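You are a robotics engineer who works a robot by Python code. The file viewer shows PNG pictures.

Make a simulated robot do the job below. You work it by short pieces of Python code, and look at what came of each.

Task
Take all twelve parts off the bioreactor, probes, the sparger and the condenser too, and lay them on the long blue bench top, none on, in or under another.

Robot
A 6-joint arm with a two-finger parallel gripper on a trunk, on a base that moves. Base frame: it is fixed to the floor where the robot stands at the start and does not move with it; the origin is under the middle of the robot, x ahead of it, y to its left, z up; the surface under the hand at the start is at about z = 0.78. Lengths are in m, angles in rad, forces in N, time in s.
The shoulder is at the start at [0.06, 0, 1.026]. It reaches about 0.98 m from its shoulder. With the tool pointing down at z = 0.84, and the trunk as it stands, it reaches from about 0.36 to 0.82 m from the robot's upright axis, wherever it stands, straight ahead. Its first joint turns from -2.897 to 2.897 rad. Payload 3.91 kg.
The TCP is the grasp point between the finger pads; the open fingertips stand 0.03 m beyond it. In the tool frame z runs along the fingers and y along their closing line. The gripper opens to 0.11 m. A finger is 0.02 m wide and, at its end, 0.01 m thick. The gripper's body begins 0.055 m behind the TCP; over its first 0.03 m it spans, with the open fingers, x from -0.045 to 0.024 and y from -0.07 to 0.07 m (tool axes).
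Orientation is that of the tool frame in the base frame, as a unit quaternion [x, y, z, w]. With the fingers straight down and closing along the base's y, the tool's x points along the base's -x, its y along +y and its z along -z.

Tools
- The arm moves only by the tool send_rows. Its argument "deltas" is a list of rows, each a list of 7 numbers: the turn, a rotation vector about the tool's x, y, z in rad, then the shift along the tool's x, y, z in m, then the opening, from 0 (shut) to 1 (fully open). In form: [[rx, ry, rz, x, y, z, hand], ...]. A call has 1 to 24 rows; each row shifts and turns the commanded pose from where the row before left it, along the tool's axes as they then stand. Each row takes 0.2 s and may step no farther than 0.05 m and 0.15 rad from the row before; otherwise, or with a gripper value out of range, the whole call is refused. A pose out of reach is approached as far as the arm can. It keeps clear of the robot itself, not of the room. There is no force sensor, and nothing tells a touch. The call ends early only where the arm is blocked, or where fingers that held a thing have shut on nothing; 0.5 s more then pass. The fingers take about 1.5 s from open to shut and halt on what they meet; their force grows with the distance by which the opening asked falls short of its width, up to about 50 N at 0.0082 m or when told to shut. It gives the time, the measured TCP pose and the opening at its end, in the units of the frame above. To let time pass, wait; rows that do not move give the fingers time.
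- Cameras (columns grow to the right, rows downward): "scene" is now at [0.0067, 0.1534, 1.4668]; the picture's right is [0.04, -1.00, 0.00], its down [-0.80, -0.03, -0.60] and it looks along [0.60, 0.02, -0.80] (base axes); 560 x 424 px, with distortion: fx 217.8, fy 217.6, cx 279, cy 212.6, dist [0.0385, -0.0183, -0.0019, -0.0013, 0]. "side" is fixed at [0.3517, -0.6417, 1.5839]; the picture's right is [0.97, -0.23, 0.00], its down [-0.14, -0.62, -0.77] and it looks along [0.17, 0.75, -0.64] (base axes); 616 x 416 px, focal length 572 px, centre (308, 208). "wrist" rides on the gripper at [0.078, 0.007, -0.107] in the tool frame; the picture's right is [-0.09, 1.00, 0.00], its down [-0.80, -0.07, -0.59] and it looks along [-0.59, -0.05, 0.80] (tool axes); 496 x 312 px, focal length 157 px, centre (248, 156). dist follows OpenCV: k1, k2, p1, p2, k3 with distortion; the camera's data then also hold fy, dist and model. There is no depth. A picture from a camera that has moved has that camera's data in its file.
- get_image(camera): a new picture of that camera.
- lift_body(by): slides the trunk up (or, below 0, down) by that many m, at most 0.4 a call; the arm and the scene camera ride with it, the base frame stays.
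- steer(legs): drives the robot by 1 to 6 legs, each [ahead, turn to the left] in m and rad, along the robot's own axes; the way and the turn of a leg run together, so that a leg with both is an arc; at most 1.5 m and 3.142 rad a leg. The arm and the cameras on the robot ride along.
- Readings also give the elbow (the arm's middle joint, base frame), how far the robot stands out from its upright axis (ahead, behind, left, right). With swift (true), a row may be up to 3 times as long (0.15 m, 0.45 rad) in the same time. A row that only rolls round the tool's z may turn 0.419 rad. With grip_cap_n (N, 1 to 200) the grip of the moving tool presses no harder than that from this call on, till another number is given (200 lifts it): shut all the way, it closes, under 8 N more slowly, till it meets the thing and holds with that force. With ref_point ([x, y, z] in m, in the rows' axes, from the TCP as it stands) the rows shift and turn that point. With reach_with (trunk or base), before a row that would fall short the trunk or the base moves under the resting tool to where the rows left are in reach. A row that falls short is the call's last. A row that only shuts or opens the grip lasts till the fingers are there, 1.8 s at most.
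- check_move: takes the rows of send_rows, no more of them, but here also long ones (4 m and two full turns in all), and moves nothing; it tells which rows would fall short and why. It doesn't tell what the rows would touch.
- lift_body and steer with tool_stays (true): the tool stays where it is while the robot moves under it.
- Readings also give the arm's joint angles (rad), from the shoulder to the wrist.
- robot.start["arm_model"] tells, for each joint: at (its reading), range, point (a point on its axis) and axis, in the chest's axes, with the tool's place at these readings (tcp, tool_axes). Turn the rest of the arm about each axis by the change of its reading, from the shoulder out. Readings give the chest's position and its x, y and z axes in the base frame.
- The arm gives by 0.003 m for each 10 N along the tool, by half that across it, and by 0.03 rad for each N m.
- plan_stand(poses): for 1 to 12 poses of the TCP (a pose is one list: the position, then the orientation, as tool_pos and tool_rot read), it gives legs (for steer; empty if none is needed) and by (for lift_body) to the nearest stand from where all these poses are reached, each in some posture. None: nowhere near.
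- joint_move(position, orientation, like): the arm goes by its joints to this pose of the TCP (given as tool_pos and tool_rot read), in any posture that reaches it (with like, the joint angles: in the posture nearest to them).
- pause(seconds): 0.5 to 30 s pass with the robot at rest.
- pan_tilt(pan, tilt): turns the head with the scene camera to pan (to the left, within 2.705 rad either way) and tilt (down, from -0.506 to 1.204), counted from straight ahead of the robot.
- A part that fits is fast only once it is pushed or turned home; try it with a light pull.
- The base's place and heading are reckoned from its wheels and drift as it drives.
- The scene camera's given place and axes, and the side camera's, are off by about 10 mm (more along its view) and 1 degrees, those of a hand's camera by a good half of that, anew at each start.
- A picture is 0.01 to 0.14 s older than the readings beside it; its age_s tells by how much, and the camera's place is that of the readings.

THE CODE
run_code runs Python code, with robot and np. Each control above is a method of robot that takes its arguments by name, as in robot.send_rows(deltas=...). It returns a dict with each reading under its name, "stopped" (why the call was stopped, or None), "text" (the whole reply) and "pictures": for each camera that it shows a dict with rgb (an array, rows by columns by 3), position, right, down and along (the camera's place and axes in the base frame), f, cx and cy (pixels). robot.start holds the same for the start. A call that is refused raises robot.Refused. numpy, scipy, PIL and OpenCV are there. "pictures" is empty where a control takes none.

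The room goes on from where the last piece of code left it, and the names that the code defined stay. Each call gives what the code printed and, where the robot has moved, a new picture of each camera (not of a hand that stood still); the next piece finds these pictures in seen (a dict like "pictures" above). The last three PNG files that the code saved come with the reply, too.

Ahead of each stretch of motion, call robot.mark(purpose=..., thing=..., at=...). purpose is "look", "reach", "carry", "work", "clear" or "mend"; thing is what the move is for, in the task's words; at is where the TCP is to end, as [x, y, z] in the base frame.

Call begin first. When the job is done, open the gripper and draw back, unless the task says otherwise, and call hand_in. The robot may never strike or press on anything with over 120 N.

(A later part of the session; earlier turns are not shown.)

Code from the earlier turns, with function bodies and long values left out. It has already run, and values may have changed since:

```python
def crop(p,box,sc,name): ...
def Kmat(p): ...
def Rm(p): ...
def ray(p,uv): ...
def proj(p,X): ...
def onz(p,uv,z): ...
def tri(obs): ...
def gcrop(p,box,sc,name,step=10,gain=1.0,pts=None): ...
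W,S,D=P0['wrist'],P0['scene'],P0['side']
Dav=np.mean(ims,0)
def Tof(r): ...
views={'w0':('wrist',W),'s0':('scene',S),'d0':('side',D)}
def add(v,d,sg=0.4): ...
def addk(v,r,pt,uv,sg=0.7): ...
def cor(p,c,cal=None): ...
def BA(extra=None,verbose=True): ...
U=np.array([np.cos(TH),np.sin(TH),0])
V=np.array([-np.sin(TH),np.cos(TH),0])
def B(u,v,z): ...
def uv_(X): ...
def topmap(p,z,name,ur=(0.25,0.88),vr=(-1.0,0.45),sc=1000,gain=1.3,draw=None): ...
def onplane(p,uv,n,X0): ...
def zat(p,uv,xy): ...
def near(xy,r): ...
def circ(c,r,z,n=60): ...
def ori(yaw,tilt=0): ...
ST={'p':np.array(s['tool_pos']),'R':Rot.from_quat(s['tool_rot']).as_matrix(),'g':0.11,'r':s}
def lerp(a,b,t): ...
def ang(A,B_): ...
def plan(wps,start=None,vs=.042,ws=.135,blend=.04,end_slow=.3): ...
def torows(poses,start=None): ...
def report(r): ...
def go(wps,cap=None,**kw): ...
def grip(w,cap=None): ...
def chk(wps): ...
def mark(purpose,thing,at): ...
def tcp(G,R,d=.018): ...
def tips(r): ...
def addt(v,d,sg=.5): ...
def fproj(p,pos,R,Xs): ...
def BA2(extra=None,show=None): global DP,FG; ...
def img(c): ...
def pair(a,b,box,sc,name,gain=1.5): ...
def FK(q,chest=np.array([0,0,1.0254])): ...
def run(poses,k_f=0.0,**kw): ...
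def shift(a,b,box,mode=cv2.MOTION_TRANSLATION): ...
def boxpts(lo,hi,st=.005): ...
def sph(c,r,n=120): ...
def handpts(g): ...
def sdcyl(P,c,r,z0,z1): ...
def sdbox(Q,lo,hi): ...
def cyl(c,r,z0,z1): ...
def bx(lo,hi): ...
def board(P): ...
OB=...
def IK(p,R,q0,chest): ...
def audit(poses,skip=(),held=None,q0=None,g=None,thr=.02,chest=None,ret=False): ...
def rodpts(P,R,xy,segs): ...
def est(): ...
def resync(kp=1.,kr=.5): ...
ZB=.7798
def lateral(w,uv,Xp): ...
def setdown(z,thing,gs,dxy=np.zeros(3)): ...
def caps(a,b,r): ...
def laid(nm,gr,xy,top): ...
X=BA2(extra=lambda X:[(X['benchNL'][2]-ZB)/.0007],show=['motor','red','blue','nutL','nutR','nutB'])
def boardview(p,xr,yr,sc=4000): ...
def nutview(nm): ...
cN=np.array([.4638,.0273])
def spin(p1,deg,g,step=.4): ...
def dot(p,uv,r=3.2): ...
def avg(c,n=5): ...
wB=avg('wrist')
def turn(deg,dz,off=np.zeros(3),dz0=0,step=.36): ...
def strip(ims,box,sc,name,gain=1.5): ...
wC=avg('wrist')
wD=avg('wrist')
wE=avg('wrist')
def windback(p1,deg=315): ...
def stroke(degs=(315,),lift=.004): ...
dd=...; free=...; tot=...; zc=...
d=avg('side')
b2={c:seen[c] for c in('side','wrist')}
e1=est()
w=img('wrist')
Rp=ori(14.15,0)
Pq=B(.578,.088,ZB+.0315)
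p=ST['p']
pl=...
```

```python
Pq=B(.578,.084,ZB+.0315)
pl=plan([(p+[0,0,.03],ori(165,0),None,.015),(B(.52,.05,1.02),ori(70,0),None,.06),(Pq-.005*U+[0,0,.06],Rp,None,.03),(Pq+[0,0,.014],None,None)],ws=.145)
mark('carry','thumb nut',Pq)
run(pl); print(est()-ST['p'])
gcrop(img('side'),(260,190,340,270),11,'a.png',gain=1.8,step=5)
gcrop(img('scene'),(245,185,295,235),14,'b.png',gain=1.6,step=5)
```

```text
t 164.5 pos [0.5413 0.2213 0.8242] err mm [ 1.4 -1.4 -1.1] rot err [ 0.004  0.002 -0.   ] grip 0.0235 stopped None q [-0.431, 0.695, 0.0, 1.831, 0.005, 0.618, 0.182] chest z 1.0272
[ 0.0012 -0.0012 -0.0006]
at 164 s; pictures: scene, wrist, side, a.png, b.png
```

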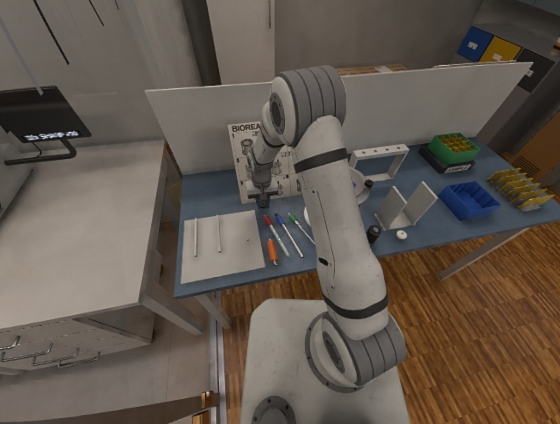

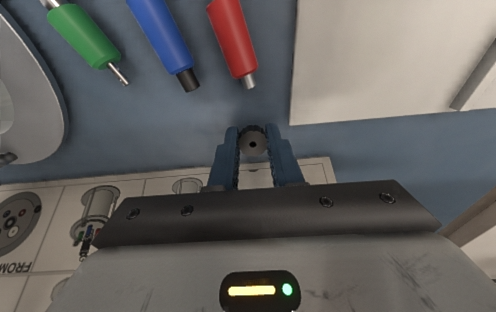

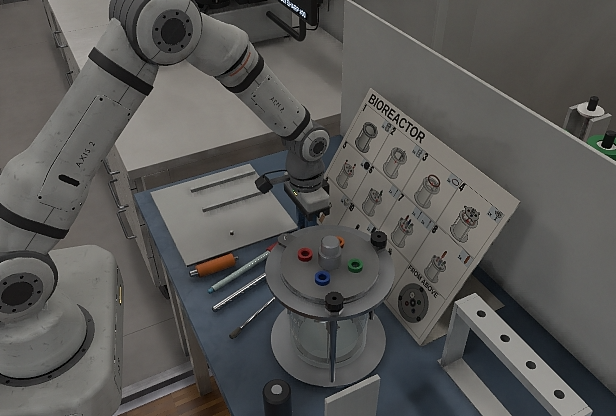

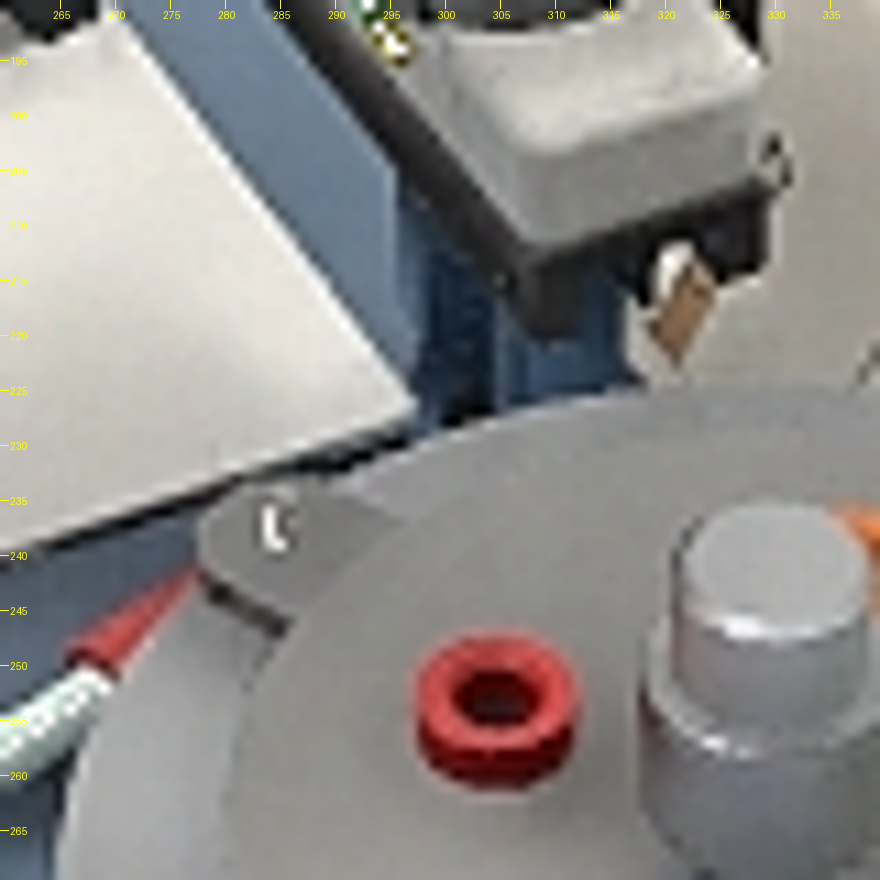

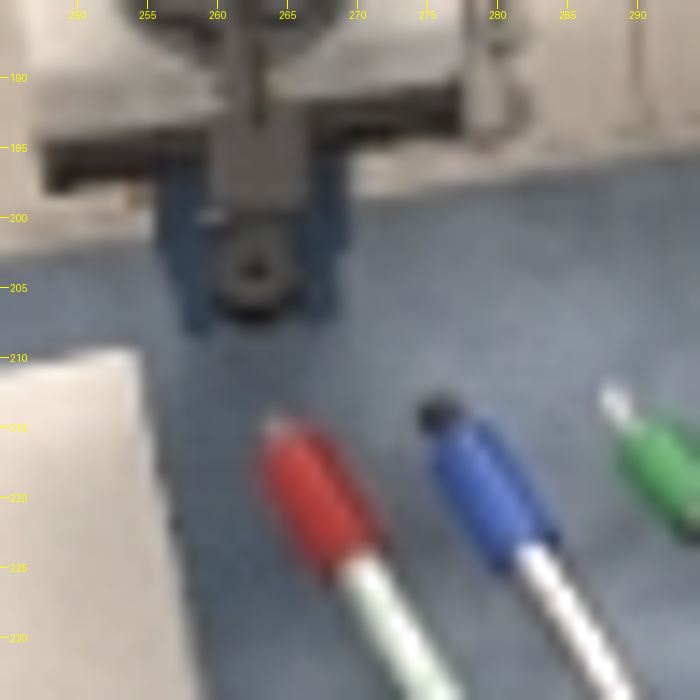

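```python
setdown(ZB+.0312,'thumb nut',(.023,.028,.034))
OB['nut1']=cyl(est(),.0135,.77,.797)
resync(1,.5)
def azim(xy): return np.degrees(np.arctan2(xy[1],xy[0]-.06))
def to_nut(nm,mid):
    y1=azim(X[nm])-153; Pn=np.r_[X[nm][:2],1.0035]; p=ST['p']
    pl=plan([(p+[0,0,.04],None,None,.015),(p-.02*U+[0,0,.15],ori(-25,0),.038,.05),(mid,ori(y1+65,0),None,.05),(Pn+[0,0,.06],ori(y1+8,0),None,.02),(Pn+[0,0,.016],ori(y1,0),None)],ws=.147)
    return pl,ori(y1,0),Pn
pl,Rn,Pn=to_nut('nutR',B(.48,-.04,1.085)); audit(pl,thr=.025)
```

```text
t 165.6 pos [0.5392 0.2219 0.8098] err mm [-0.7 -0.8 -1.8] rot err [ 0.001  0.004 -0.   ] grip 0.0235 stopped None q [-0.431, 0.719, 0.0, 1.831, 0.005, 0.593, 0.182] chest z 1.0272
z 0.8111418659311019 aim 0.811
t 166.8 pos [0.5394 0.2217 0.8099] err mm [-0.5 -1.  -1.7] rot err [ 0.001  0.004 -0.   ] grip 0.0341 stopped None q [-0.431, 0.719, 0.0, 1.831, 0.005, 0.595, 0.182] chest z 1.0272
25 rows; clear: [(('fing', 'nut1'), (4.5), 0), (('fing', 'nutR'), (6.9), 24), (('fing', 'ports'), (13.9), 24), (('fing', 'mat'), (16.0), 0), (('fing', 'bench'), (17.3), 0), (('fing', 'plate'), (19.9), 24)]
  ik err 0.0000 qmin [-0.44  0.1   0.    1.83 -0.    0.6   0.18] qmax [0.28 0.72 0.   1.95 0.   1.09 2.67] maxstep [0.07 0.05 0.   0.03 0.   0.06 0.15]
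at 167 s; pictures: scene, wrist, side, b.png
```

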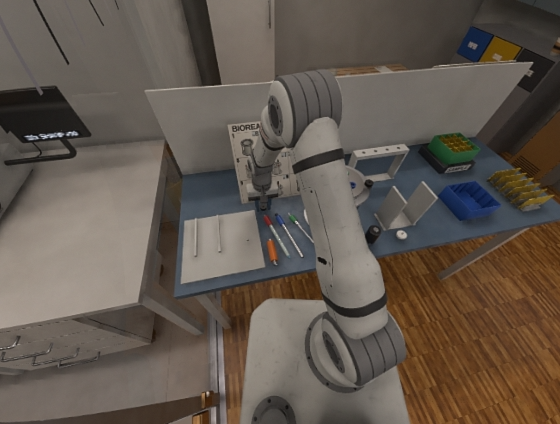

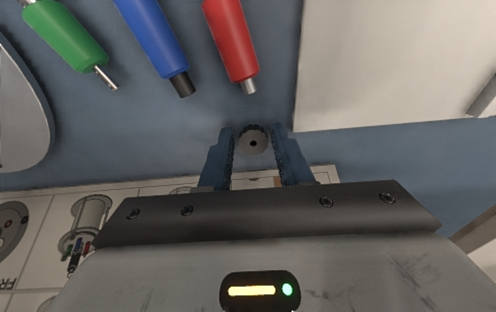

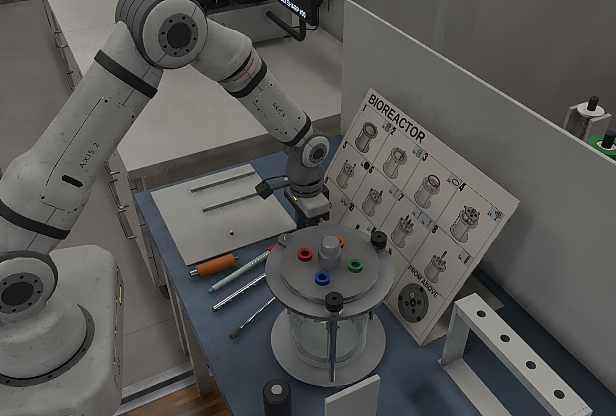

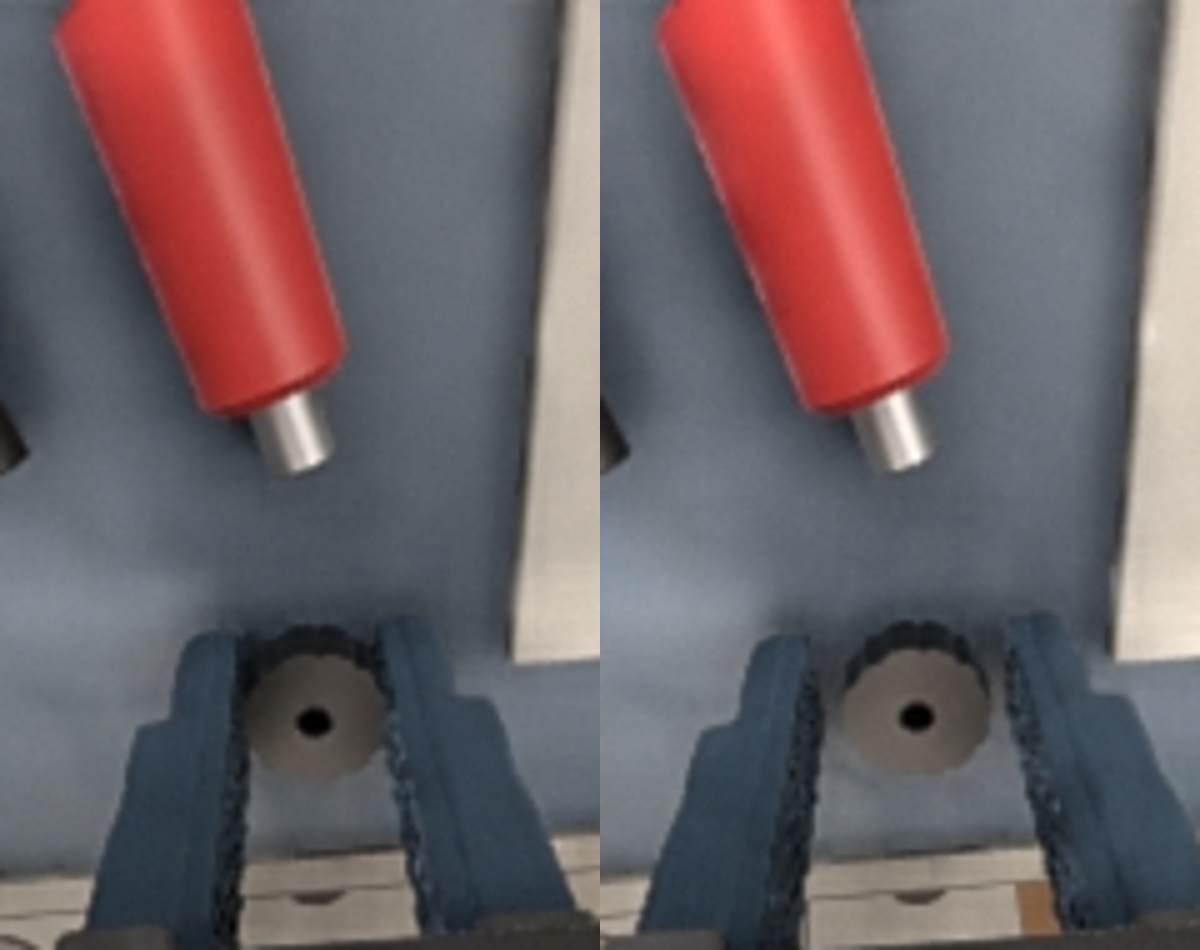

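```python
mark('reach','thumb nut',Pn)
run(pl); print(est()-ST['p'])
def nut_in_tool(uv,ztool):
    w=img('wrist'); tp,tR=Tof(ST['r']); o,v=ray(cor(w,'wrist'),uv); o=tR.T@(o-tp); v=tR.T@v; return o+v*(ztool-o[2])/v[2]
bias=np.mean([nut_in_tool(dot(a,(252.5,143),4.5),z) for a,z in((wB,1.0043-.9857),(wC,1.0051-.9861),(wD,1.005-.9863))],0); print('bias',bias)
def find_nut(nm):
    w=img('wrist'); uv=dot(w,proj(cor(w,'wrist'),X[nm])[0],4.5); o=nut_in_tool(uv,est()[2]-.9853); o[:2]-=bias[:2]
    c=est()+Tof(ST['r'])[1]@o; print(uv,c,c-X[nm]); return c[:2]
cN=find_nut('nutR'); nutview('nutR')
```

```text
t 169.9 pos [0.4881 0.1197 1.046 ] err mm [-1.1 -1.4 -0.9] rot err [ 0.006 -0.008 -0.005] grip 0.0371 stopped None q [-0.271, 0.176, 0.0, 1.943, 0.003, 1.014, 1.667] chest z 1.0272
t 172.7 pos [ 0.4981 -0.1292  1.0169] err mm [-2.9 -2.7 -2.6] rot err [ 0.004 -0.002  0.   ] grip 0.0371 stopped None q [0.288, 0.244, 0.0, 1.941, 0.005, 0.956, 2.66] chest z 1.0272
[-0.0023 -0.0026 -0.0015]
bias [-0.0002  0.0018  0.0188]
[250.4148 130.6573] [ 0.503  -0.127   0.9853] [ 0.002  -0.0005  0.0002]
[[247.6216 132.3026]]
at 173 s; pictures: scene, wrist, side, a.png
```

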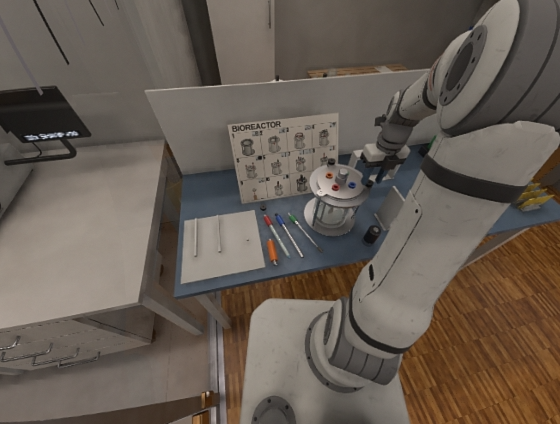

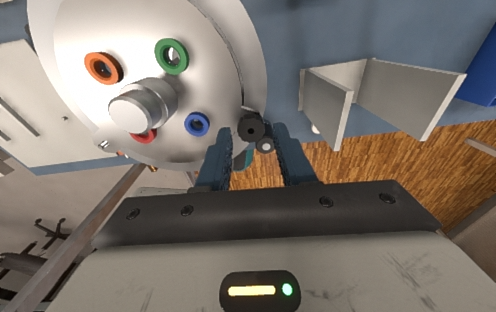

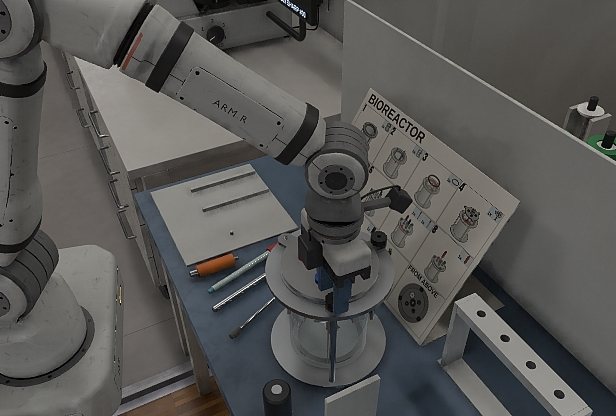

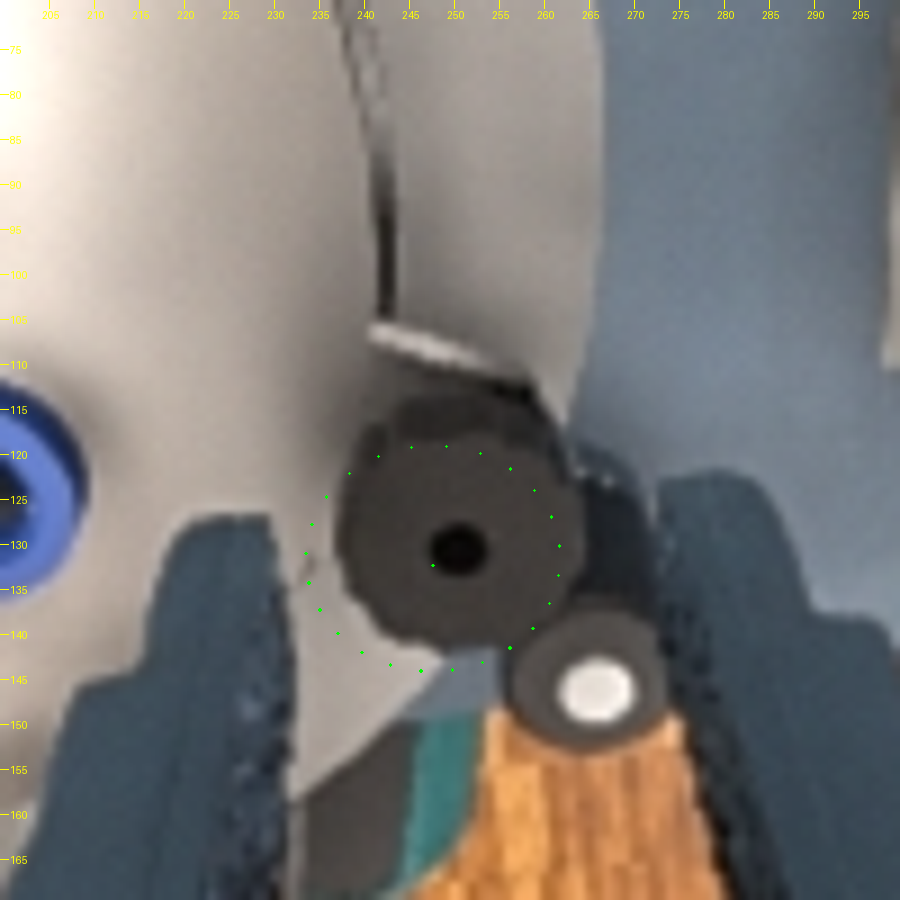

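```python
resync(.8,.5)
go([(np.r_[cN,1.0035],Rn,.035)],vs=.012)
mark('work','thumb nut',np.r_[cN,1.012])
w=img('wrist'); uv=dot(w,(252.5,142),4.5); print(uv,nut_in_tool(uv,est()[2]-.9853)-bias)
wA=avg('wrist')
free=stroke((315,),lift=.003)
strip([wA,avg('wrist')],(225,105,280,163),10,'b.png',1.6); print(shift(D,img('side'),(290,345,385,385)))
```

```text
t 173.7 pos [ 0.5028 -0.1255  1.0044] err mm [-0.2  1.5  0.9] rot err [ 0.002 -0.002  0.   ] grip 0.0341 stopped None q [0.278, 0.267, 0.0, 1.95, 0.003, 0.923, 2.669] chest z 1.0272
[254.169  142.9674] [-0.0003  0.0014  0.001 ]
t 174.7 pos [ 0.5045 -0.1272  1.003 ] err mm [ 1.5 -0.2 -0.5] rot err [ 0.002 -0.002  0.   ] grip 0.025 stopped None q [0.279, 0.269, 0.0, 1.948, 0.002, 0.923, 2.669] chest z 1.0272
t 178.3 pos [ 0.5035 -0.1273  1.0039] err mm [ 0.5 -0.3 -3.3] rot err [-0.004 -0.001 -0.003] grip 0.025 stopped None q [0.276, 0.265, 0.0, 1.95, -0.009, 0.925, -2.815] chest z 1.0257
   turned 315 rise 0.0003
(array([ 0.01, -0.04]), 0.977)
at 178 s; pictures: scene, wrist, side, b.png
```

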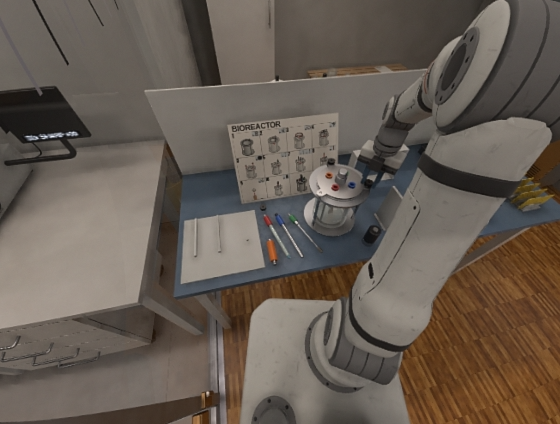

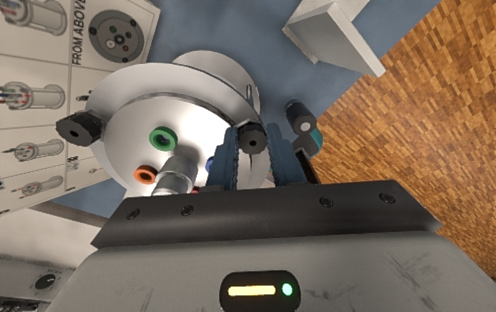

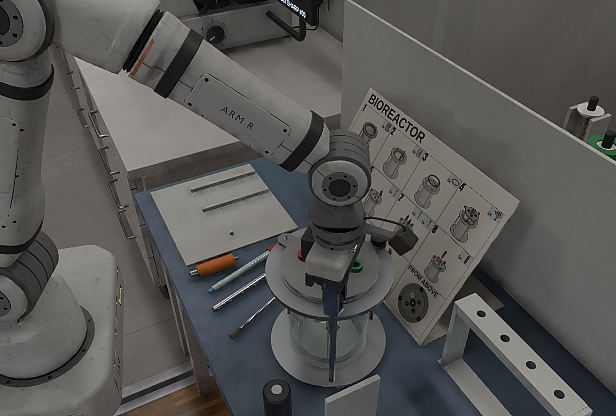

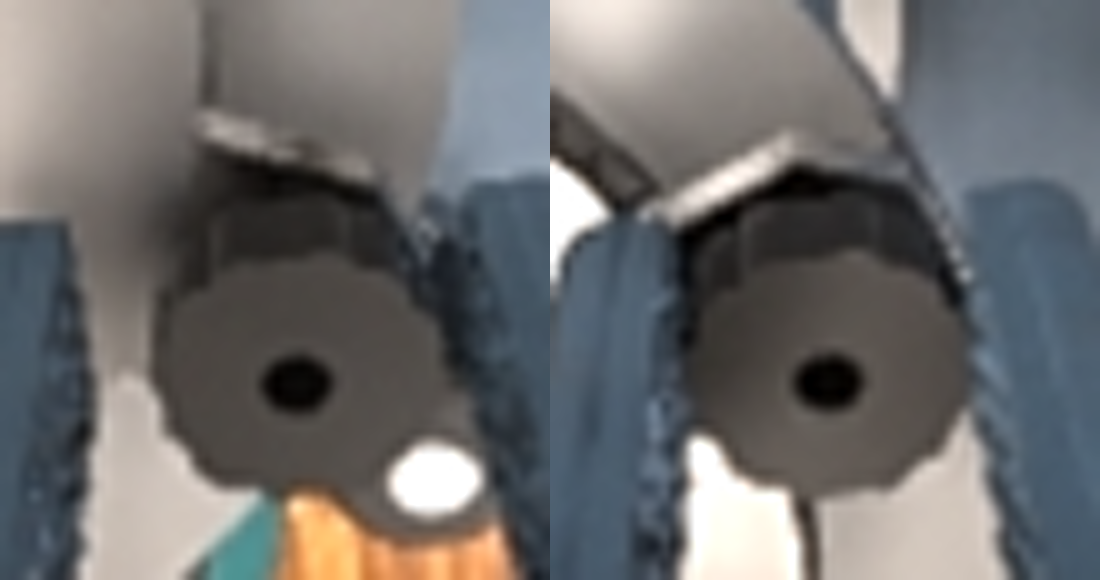

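```python
def unscrew(n0,n1):
    for k in range(n0,n1):
        zc=1.0035+.0007*k
        windback(np.r_[cN,zc]); ST['p']=ST['p']+[0,0,.7*(est()[2]-zc)]
        uv=dot(img('wrist'),(252.5,143),4.5); print('   dot',uv)
        if stroke((315,),lift=.004 if k>=4 else .0035): return True
    return False
free=unscrew(1,6); print(free, dot(img('wrist'),(252.5,143),4.5))
strip([wA,avg('wrist')],(225,105,280,163),10,'b.png',1.6); print(shift(D,img('side'),(290,345,385,385)))
```

```text
t 182.2 pos [ 0.5028 -0.1259  1.0042] err mm [-0.2  1.1  0. ] rot err [-0.     0.002 -0.01 ] grip 0.0349 stopped None q [0.278, 0.271, 0.0, 1.946, 0.0, 0.927, 2.683] chest z 1.0256
   dot [253.0882 143.7792]
t 183.4 pos [ 0.503  -0.1264  1.0037] err mm [-0.   0.6 -0.2] rot err [ 0.     0.    -0.006] grip 0.0247 stopped None q [0.278, 0.272, 0.0, 1.946, -0.002, 0.927, 2.679] chest z 1.0256
t 187.1 pos [ 0.5042 -0.1277  1.0052] err mm [ 1.2 -0.7 -2.9] rot err [-0.004 -0.001  0.001] grip 0.0247 stopped None q [0.278, 0.267, 0.0, 1.948, -0.007, 0.927, -2.822] chest z 1.0247
   turned 315 rise 0.0011
t 191.1 pos [ 0.503  -0.1259  1.0041] err mm [-0.   1.1 -0.8] rot err [ 0.    0.   -0.01] grip 0.035 stopped None q [0.276, 0.267, 0.0, 1.951, 0.0, 0.922, 2.684] chest z 1.0257
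   dot [253.8976 143.8653]
t 192.0 pos [ 0.5042 -0.1269  1.0031] err mm [ 1.2  0.1 -1.1] rot err [-0.002 -0.002 -0.008] grip 0.0249 stopped None q [0.278, 0.267, 0.0, 1.951, -0.002, 0.92, 2.679] chest z 1.0257
t 195.6 pos [ 0.503  -0.1272  1.0043] err mm [-0.  -0.2 -4.1] rot err [-0.004 -0.001 -0.003] grip 0.0246 stopped None q [0.278, 0.264, 0.0, 1.951, -0.007, 0.923, -2.819] chest z 1.0256
   turned 315 rise 0.0012
t 199.7 pos [ 0.5023 -0.1249  1.0048] err mm [-0.7  2.1 -0.8] rot err [-0.002 -0.002 -0.014] grip 0.0347 stopped None q [0.274, 0.265, 0.0, 1.95, -0.002, 0.925, 2.688] chest z 1.0257
   dot [254.7021 143.6437]
t 200.6 pos [ 0.5023 -0.1259  1.0049] err mm [-0.7  1.1 -0.2] rot err [-0.006 -0.003 -0.008] grip 0.0245 stopped None q [0.276, 0.265, 0.0, 1.95, -0.005, 0.923, 2.686] chest z 1.0257
t 204.2 pos [ 0.5008 -0.127   1.0054] err mm [-2.2  0.  -3.9] rot err [-0.006  0.002 -0.008] grip 0.0233 stopped None q [0.276, 0.264, 0.0, 1.95, -0.009, 0.93, -2.813] chest z 1.0257
   turned 315 rise 0.0005
t 208.3 pos [ 0.5034 -0.1256  1.0048] err mm [ 0.4  1.4 -1.5] rot err [-0.002 -0.    -0.01 ] grip 0.0353 stopped None q [0.276, 0.267, 0.0, 1.946, -0.002, 0.927, 2.683] chest z 1.0257
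   dot [253.9068 144.7146]
t 209.4 pos [ 0.5035 -0.1268  1.0051] err mm [ 0.5  0.2 -0.4] rot err [-0.004 -0.002 -0.01 ] grip 0.0235 stopped None q [0.276, 0.267, 0.0, 1.948, -0.003, 0.923, 2.686] chest z 1.0257
t 213.0 pos [ 0.5035 -0.1253  1.0093] err mm [ 0.5  1.7 -0.9] rot err [ 0.     0.    -0.006] grip 0.0234 stopped None q [0.274, 0.262, 0.0, 1.941, -0.002, 0.939, -2.817] chest z 1.0257
   turned 315 rise 0.0044
True [252.4399 145.374 ]
(array([ 0.04, -0.04]), 0.98)
at 213 s; pictures: scene, wrist, side, b.png
```

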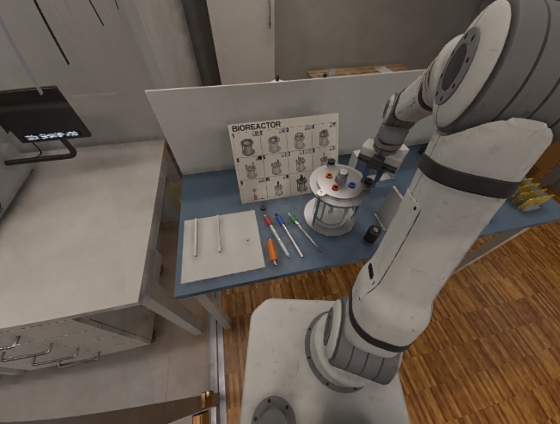

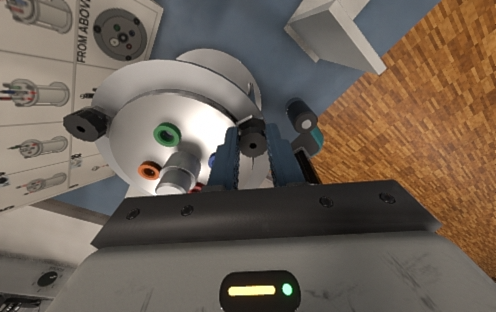

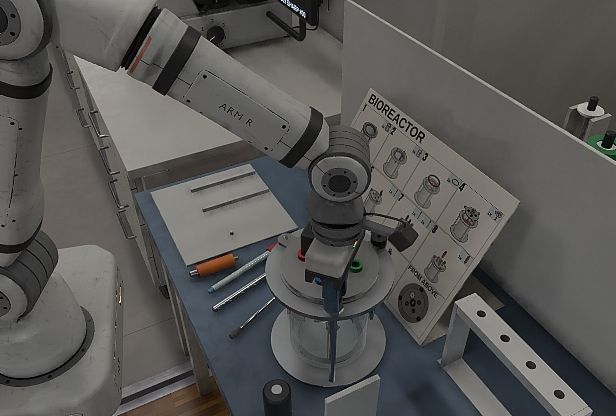

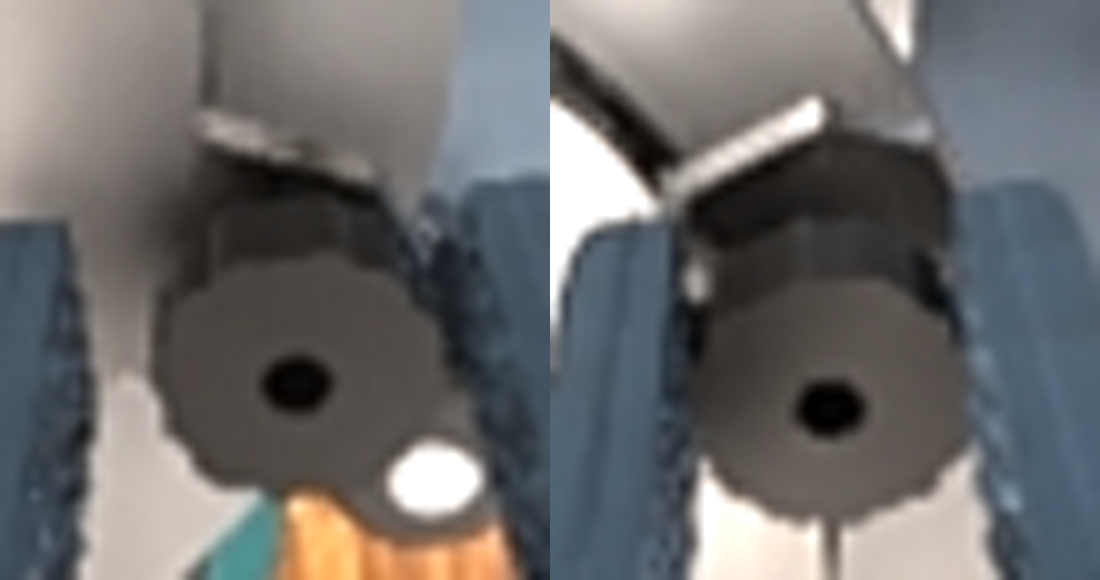

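```python
def carry_nut(nm,u,v,mid):
    b=img('wrist'); e1=est(); Pq=B(u,v,ZB+.031)
    mark('carry','thumb nut',Pq)
    go([(ST['p']+[0,0,.008],None,None)],vs=.008)
    sh=shift(b,img('wrist'),(244,136,260,154)); print(sh,est()-e1)
    assert abs(sh[0][1])<.6 and est()[2]-e1[2]>.0055
    resync(1,.5); OB[nm]=cyl(X[nm],.012,.95,.98); p=ST['p']; y0=azim(X[nm])+162
    pl=plan([(p+[0,0,.055],ori(y0-8,0),None,.025),(mid,ori(60,0),None,.06),(Pq-.005*U+[0,0,.075],Rp,None,.03),(Pq+[0,0,.008],None,None)],ws=.147)
    audit(pl,g=.025,thr=.025); return pl
pl=carry_nut('nutR',.578,.040,B(.53,.06,1.07))
```

```text
t 213.9 pos [ 0.5043 -0.1251  1.0164] err mm [ 1.3  1.9 -1.8] rot err [ 0.    0.   -0.01] grip 0.0234 stopped None q [0.274, 0.251, 0.0, 1.932, -0.002, 0.958, -2.813] chest z 1.0257
(array([ 0.04, -0.02]), 0.996) [0.0003 0.0001 0.0075]
20 rows; clear: [(('fing', 'nut1'), (7.0), 19), (('fing', 'bench'), (8.4), 19), (('fing', 'nutR'), (22.5), 0)]
  ik err 0.0000 qmin [-0.39  0.15  0.    1.83 -0.    0.59 -2.81] qmax [0.27 0.69 0.   1.93 0.   1.09 0.11] maxstep [0.07 0.07 0.   0.04 0.   0.07 0.22]
at 214 s; pictures: scene, wrist, side
```

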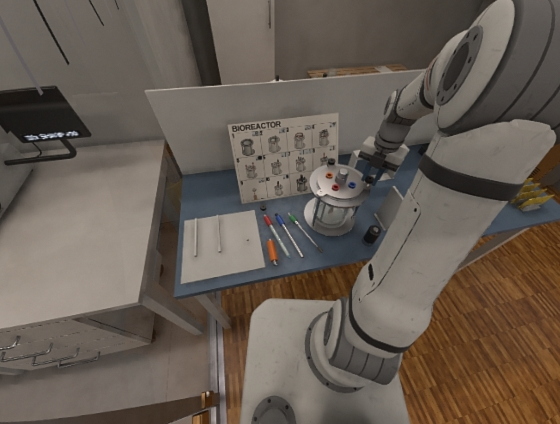

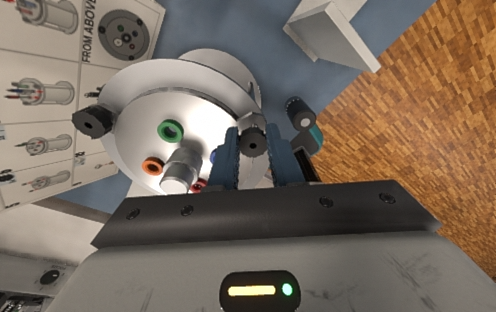

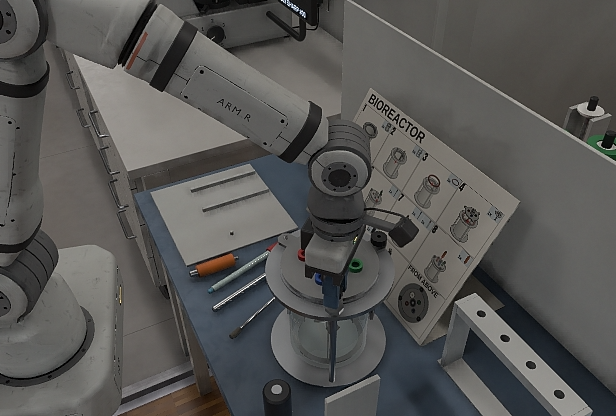

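```python
def place_nut(nm,u,v,mid,Rp,tag):
    Pq=B(u,v,ZB+.031); p=ST['p']; y0=azim(X[nm])+162
    pl=plan([(p+[0,0,.055],ori(y0-8,0),None,.025),(mid,ori(60,0),None,.06),(Pq-.005*U+.005*V+[0,0,.085],Rp,None,.03),(Pq+[0,0,.02],None,None)],ws=.147)
    run(pl); e=Pq-est(); print(e); assert np.abs(e[:2]).max()<.008
    setdown(ZB+.0306,'thumb nut',(.023,.028,.032),dxy=np.r_[.8*e[:2],0])
    OB[tag]=cyl(est(),.0135,.77,.797); resync(1,.5)
place_nut('nutR',.578,.038,B(.53,.06,1.07),Rp,'nut2')
pl,Rn,Pn=to_nut('nutB',B(.53,-.02,1.075)); audit(pl,thr=.03)
audit([(Pn,ori(y,0),.035) for y in range(-155,165,15)],thr=.04)
```

```text
t 218.2 pos [0.5534 0.1797 0.832 ] err mm [2.2 1.6 1.2] rot err [-0.003 -0.004 -0.002] grip 0.0234 stopped None q [-0.351, 0.67, 0.0, 1.852, -0.007, 0.618, 0.113] chest z 1.0257
[-0.0019 -0.0015 -0.0211]
t 219.8 pos [0.5508 0.1769 0.8105] err mm [ 1.1 -0.   1.2] rot err [-0.003 -0.006 -0.002] grip 0.0234 stopped None q [-0.349, 0.707, 0.0, 1.862, -0.007, 0.569, 0.11] chest z 1.0258
z 0.8103019341153426 aim 0.8104
t 220.9 pos [0.5513 0.1765 0.8103] err mm [ 1.6 -0.4  1. ] rot err [ 0.003 -0.006 -0.01 ] grip 0.0318 stopped None q [-0.347, 0.707, 0.0, 1.861, -0.002, 0.569, 0.11] chest z 1.0257
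24 rows; clear: [(('fing', 'nut2'), (3.5), 0), (('fing', 'nut1'), (6.6), 0), (('fing', 'nutB'), (7.4), 23), (('fing', 'bench'), (15.9), 0), (('fing', 'plate'), (20.0), 23), (('fing', 'ports'), (27.9), 23)]
  ik err 0.0000 qmin [-0.35  0.24  0.    1.6  -0.    0.57  0.1 ] qmax [0.03 0.71 0.   1.87 0.   1.15 2.67] maxstep [0.04 0.05 0.   0.04 0.   0.05 0.14]
22 rows; clear: [(('fing', 'plate'), (3.9), 1), (('fing', 'nutB'), (4.7), 9), (('fing', 'ports'), (7.1), 4), (('fing', 'reactor'), (14.9), 0), (('fing', 'boss'), (36.6), 4), (('fing', 'boss2'), (39.1), 4)]
  ik err 0.0000 qmin [-0.35  0.45  0.    1.67 -0.    0.57 -2.83] qmax [0.03 0.71 0.   1.86 0.   1.02 2.67] maxstep [0.38 0.26 0.   0.19 0.   0.45 2.56]
at 221 s; pictures: scene, wrist, side, b.png
```

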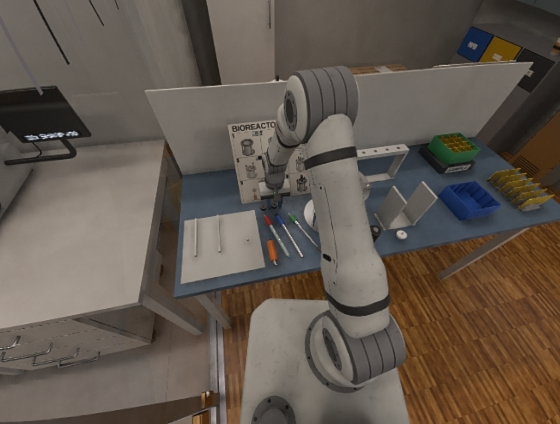

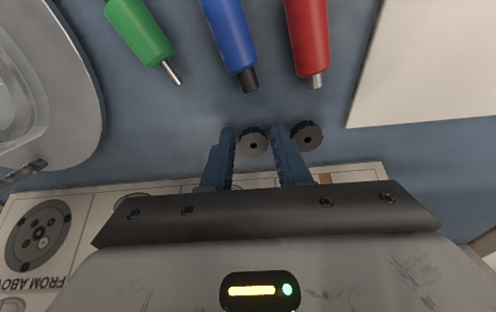

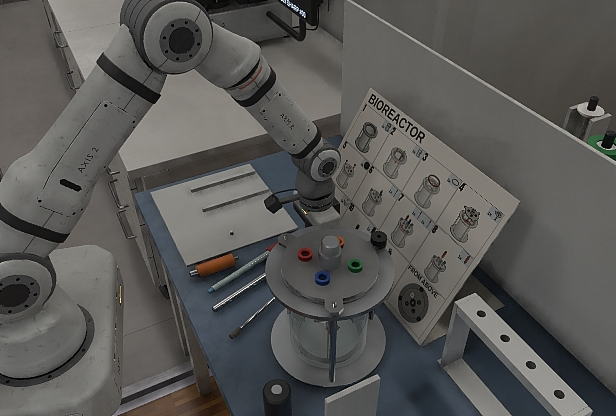

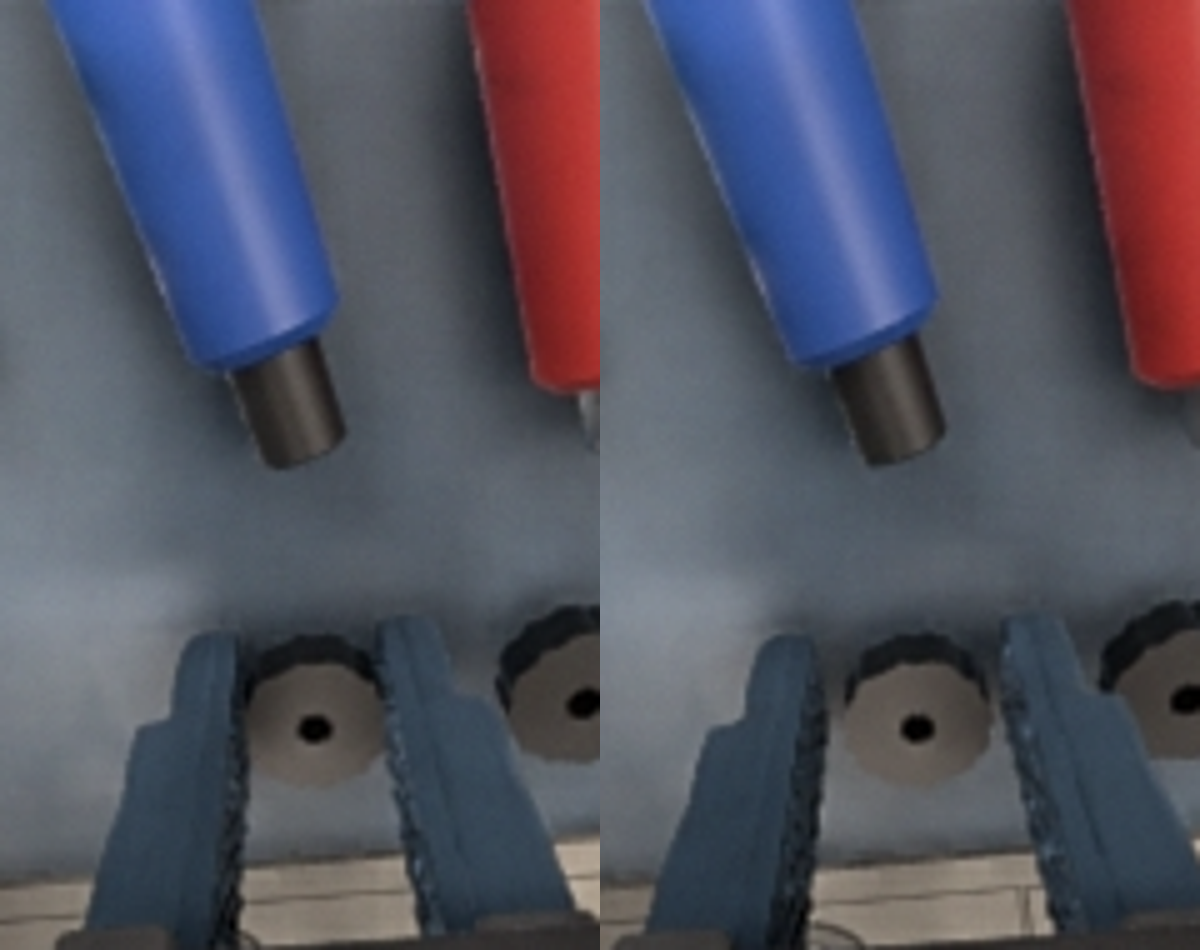

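```python
mark('reach','thumb nut',Pn)
run(pl); print(est()-ST['p'])
cN=find_nut('nutB'); nutview('nutB')
assert np.linalg.norm(cN-X['nutB'][:2])<.004
resync(.8,.5)
go([(np.r_[cN,1.0035],Rn,.035)],vs=.012)
mark('work','thumb nut',np.r_[cN,1.012])
w=img('wrist'); uv=dot(w,(252.5,142),4.5); o=nut_in_tool(uv,est()[2]-.9853)-bias; print(uv,o); assert np.abs(o[:2]).max()<.003
wA=avg('wrist')
free=stroke((315,),lift=.003)
strip([wA,avg('wrist')],(225,105,280,163),10,'b.png',1.6); print(shift(D,img('side'),(290,345,385,385)))
```

```text
t 226.2 pos [ 0.602  -0.0187  1.0177] err mm [-1.4  0.1 -1.8] rot err [ 0.002  0.002 -0.001] grip 0.0382 stopped None q [0.035, 0.436, 0.0, 1.653, 0.002, 1.056, 2.67] chest z 1.0257
[-0.0011  0.0003 -0.0021]
[253.2209 132.3232] [ 0.6058 -0.019   0.9853] [ 0.0024 -0.0002  0.0001]
[[250.1957 133.7824]]
t 227.1 pos [ 0.6064 -0.0196  1.0021] err mm [ 0.6 -0.6 -1.4] rot err [ 0.002  0.002 -0.001] grip 0.0351 stopped None q [0.037, 0.459, 0.0, 1.66, 0.002, 1.028, 2.669] chest z 1.0257
[251.488  143.8515] [-0.0027 -0.0019 -0.0019]
t 228.1 pos [ 0.6066 -0.019   1.0029] err mm [ 0.8 -0.  -0.6] rot err [-0.005  0.003 -0.003] grip 0.0243 stopped None q [0.033, 0.459, 0.0, 1.658, -0.007, 1.028, 2.679] chest z 1.0257
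t 231.7 pos [ 0.6066 -0.0192  1.0052] err mm [ 0.8 -0.2 -2. ] rot err [-0.005  0.005 -0.003] grip 0.0233 stopped None q [0.035, 0.457, 0.0, 1.656, -0.005, 1.033, -2.82] chest z 1.0257
   turned 315 rise 0.0020
(array([ 0.06, -0.06]), 0.983)
at 232 s; pictures: scene, wrist, side, a.png, b.png
```

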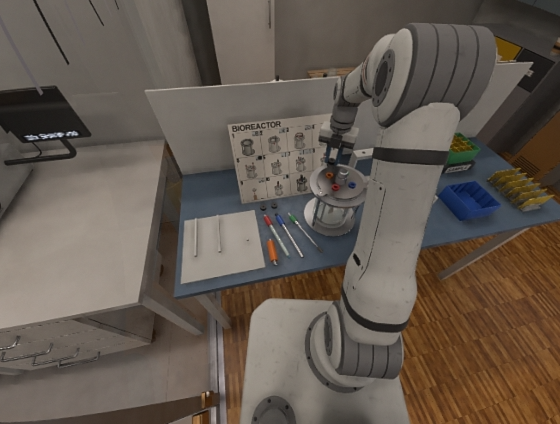

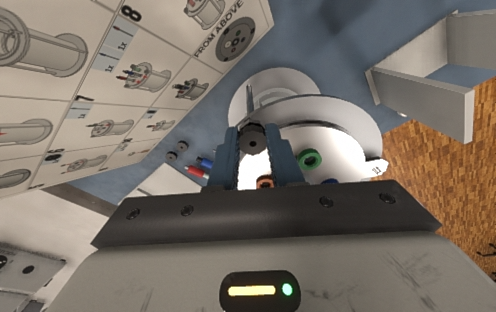

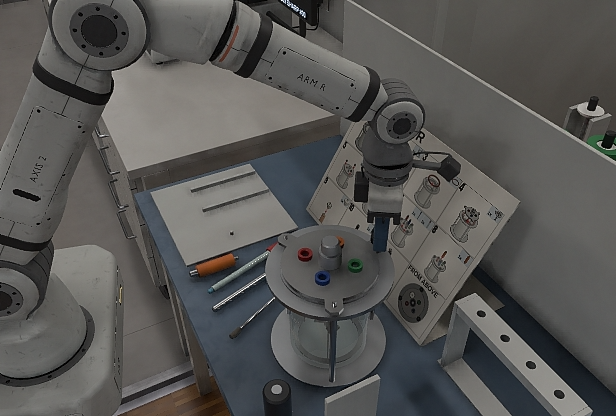

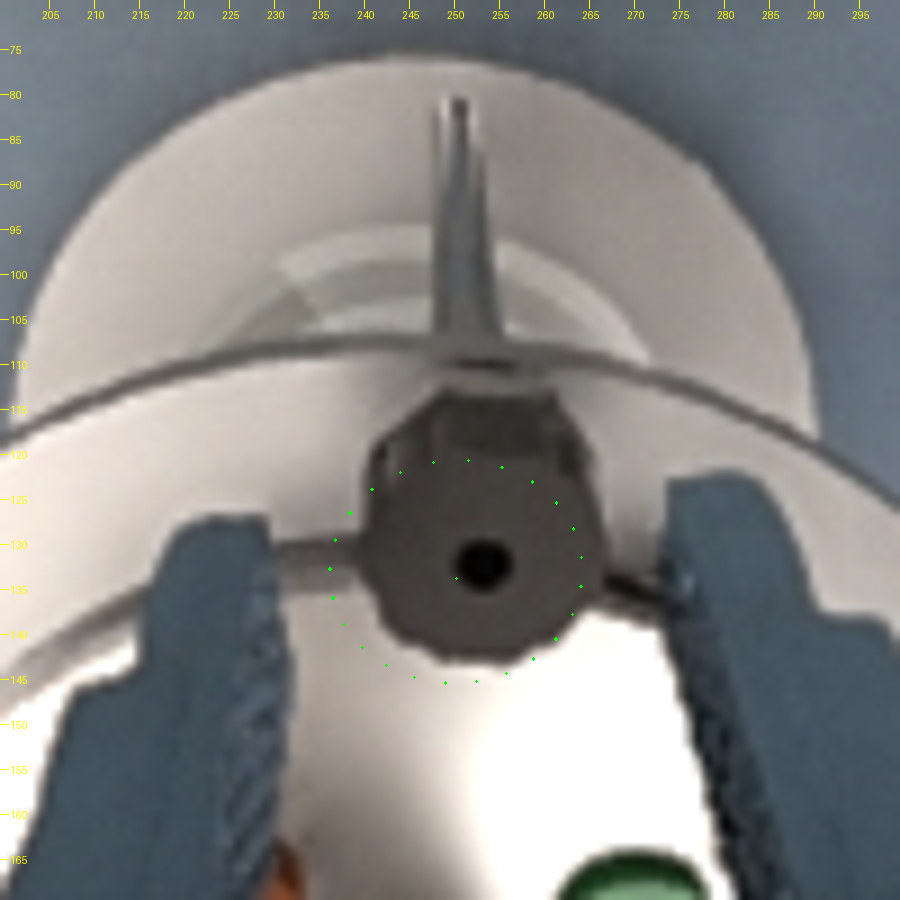

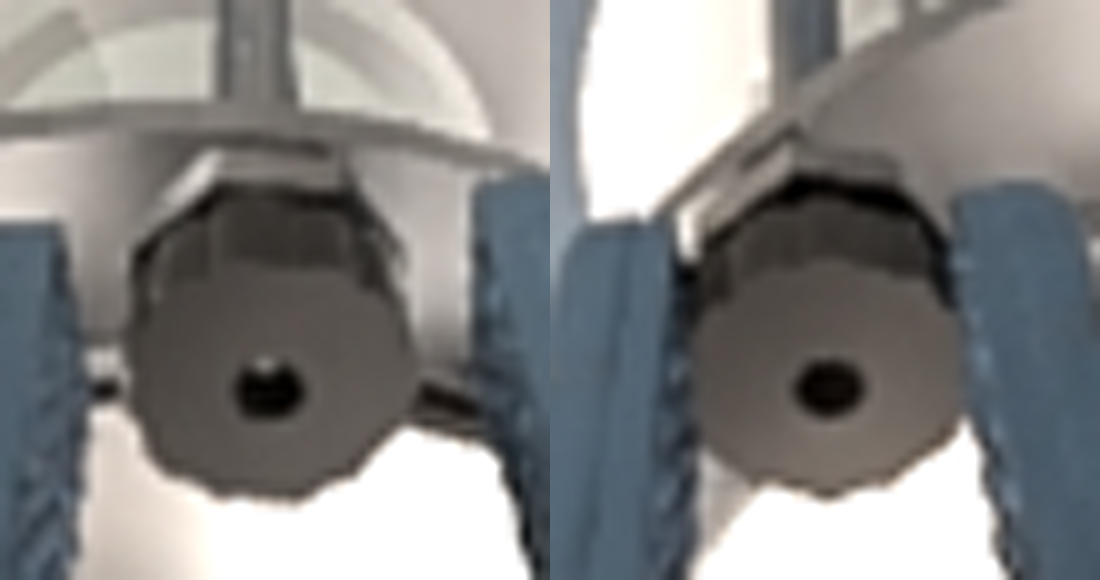

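```python
dref=img('side'); print(shift(views['d3'][1],dref,(345,280,375,305)))
for k in range(1,7):
    zc=1.0035+.0007*k
    windback(np.r_[cN,zc]); ST['p']=ST['p']+[0,0,.7*(est()[2]-zc)]
    print('   dot',dot(img('wrist'),(252.5,143),4.5))
    free=stroke((315,),lift=.004 if k>=4 else .002)
    sh=shift(dref,img('side'),(295,240,366,290)); print('   plate',sh)
    if free or np.abs(sh[0]).max()>.3: break
print(free,k,dot(img('wrist'),(252.5,143),4.5))
strip([wA,avg('wrist')],(225,105,280,163),10,'b.png',1.6)
```

```text
(array([-0.03,  0.09]), 0.962)
t 235.6 pos [ 0.6069 -0.0206  1.0032] err mm [ 1.1 -1.6 -1. ] rot err [-0.001  0.004 -0.007] grip 0.0354 stopped None q [0.037, 0.459, 0.0, 1.655, -0.002, 1.031, 2.676] chest z 1.0257
   dot [250.3049 144.4816]
t 236.7 pos [ 0.6064 -0.0177  1.0037] err mm [ 0.6  1.3 -0. ] rot err [-0.     0.002 -0.003] grip 0.0232 stopped None q [0.035, 0.456, 0.0, 1.658, 0.0, 1.028, 2.676] chest z 1.0257
t 240.2 pos [ 0.6052 -0.0194  1.0055] err mm [-0.6 -0.4 -0.9] rot err [-0.007 -0.003 -0.009] grip 0.0231 stopped None q [0.035, 0.452, 0.0, 1.66, -0.007, 1.026, -2.817] chest z 1.0257
   turned 315 rise 0.0017
   plate (array([-0.04,  0.  ]), 0.99)
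t 244.3 pos [ 0.605  -0.0215  1.0031] err mm [-0.8 -2.5 -1.8] rot err [ 0.001 -0.004 -0.007] grip 0.0346 stopped None q [0.037, 0.454, 0.0, 1.665, 0.0, 1.019, 2.674] chest z 1.0257
   dot [250.8722 143.6647]
t 245.5 pos [ 0.6059 -0.0197  1.0036] err mm [ 0.1 -0.7 -0.1] rot err [ 0.002 -0.002 -0.007] grip 0.023 stopped None q [0.035, 0.454, 0.0, 1.663, 0.0, 1.023, 2.677] chest z 1.0257
t 249.0 pos [ 0.6067 -0.0199  1.0051] err mm [ 0.9 -0.9 -1.3] rot err [-0.005  0.005 -0.011] grip 0.023 stopped None q [0.035, 0.456, 0.0, 1.656, -0.007, 1.033, -2.812] chest z 1.0257
   turned 315 rise 0.0014
   plate (array([-0.01,  0.02]), 0.996)
t 253.0 pos [ 0.6068 -0.0193  1.0066] err mm [ 1.  -0.3  1. ] rot err [-0.002  0.002 -0.014] grip 0.0353 stopped None q [0.037, 0.459, 0.0, 1.648, -0.003, 1.038, 2.683] chest z 1.0257
   dot [249.7087 144.1249]
t 254.1 pos [ 0.6064 -0.0184  1.0062] err mm [0.6 0.6 0. ] rot err [ 0.002  0.    -0.003] grip 0.0231 stopped None q [0.037, 0.456, 0.0, 1.655, 0.002, 1.033, 2.672] chest z 1.0248
t 257.7 pos [ 0.6039 -0.0197  1.0056] err mm [-1.9 -0.7 -3.3] rot err [-0.004 -0.001 -0.001] grip 0.023 stopped None q [0.035, 0.452, 0.0, 1.656, -0.005, 1.033, -2.824] chest z 1.0248
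   turned 315 rise 0.0006
   plate (array([0.  , 0.03]), 0.996)
t 261.9 pos [ 0.6056 -0.019   1.0047] err mm [-0.2 -0.  -1.6] rot err [-0.002 -0.    -0.007] grip 0.0354 stopped None q [0.037, 0.456, 0.0, 1.655, 0.0, 1.031, 2.674] chest z 1.0248
   dot [250.9373 144.79  ]
t 263.2 pos [ 0.6051 -0.0181  1.0062] err mm [-0.7  0.9  1. ] rot err [-0.     0.002 -0.007] grip 0.0233 stopped None q [0.035, 0.456, 0.0, 1.655, 0.002, 1.035, 2.676] chest z 1.0248
t 266.8 pos [ 0.6069 -0.0197  1.0095] err mm [ 1.1 -0.7 -0.4] rot err [-0.004 -0.001 -0.005] grip 0.0233 stopped None q [0.035, 0.45, 0.0, 1.653, -0.005, 1.037, -2.82] chest z 1.0248
   turned 315 rise 0.0036
   plate (array([-0.  , -0.01]), 0.995)
True 4 [252.242  143.1298]
at 267 s; pictures: scene, wrist, side, b.png
```

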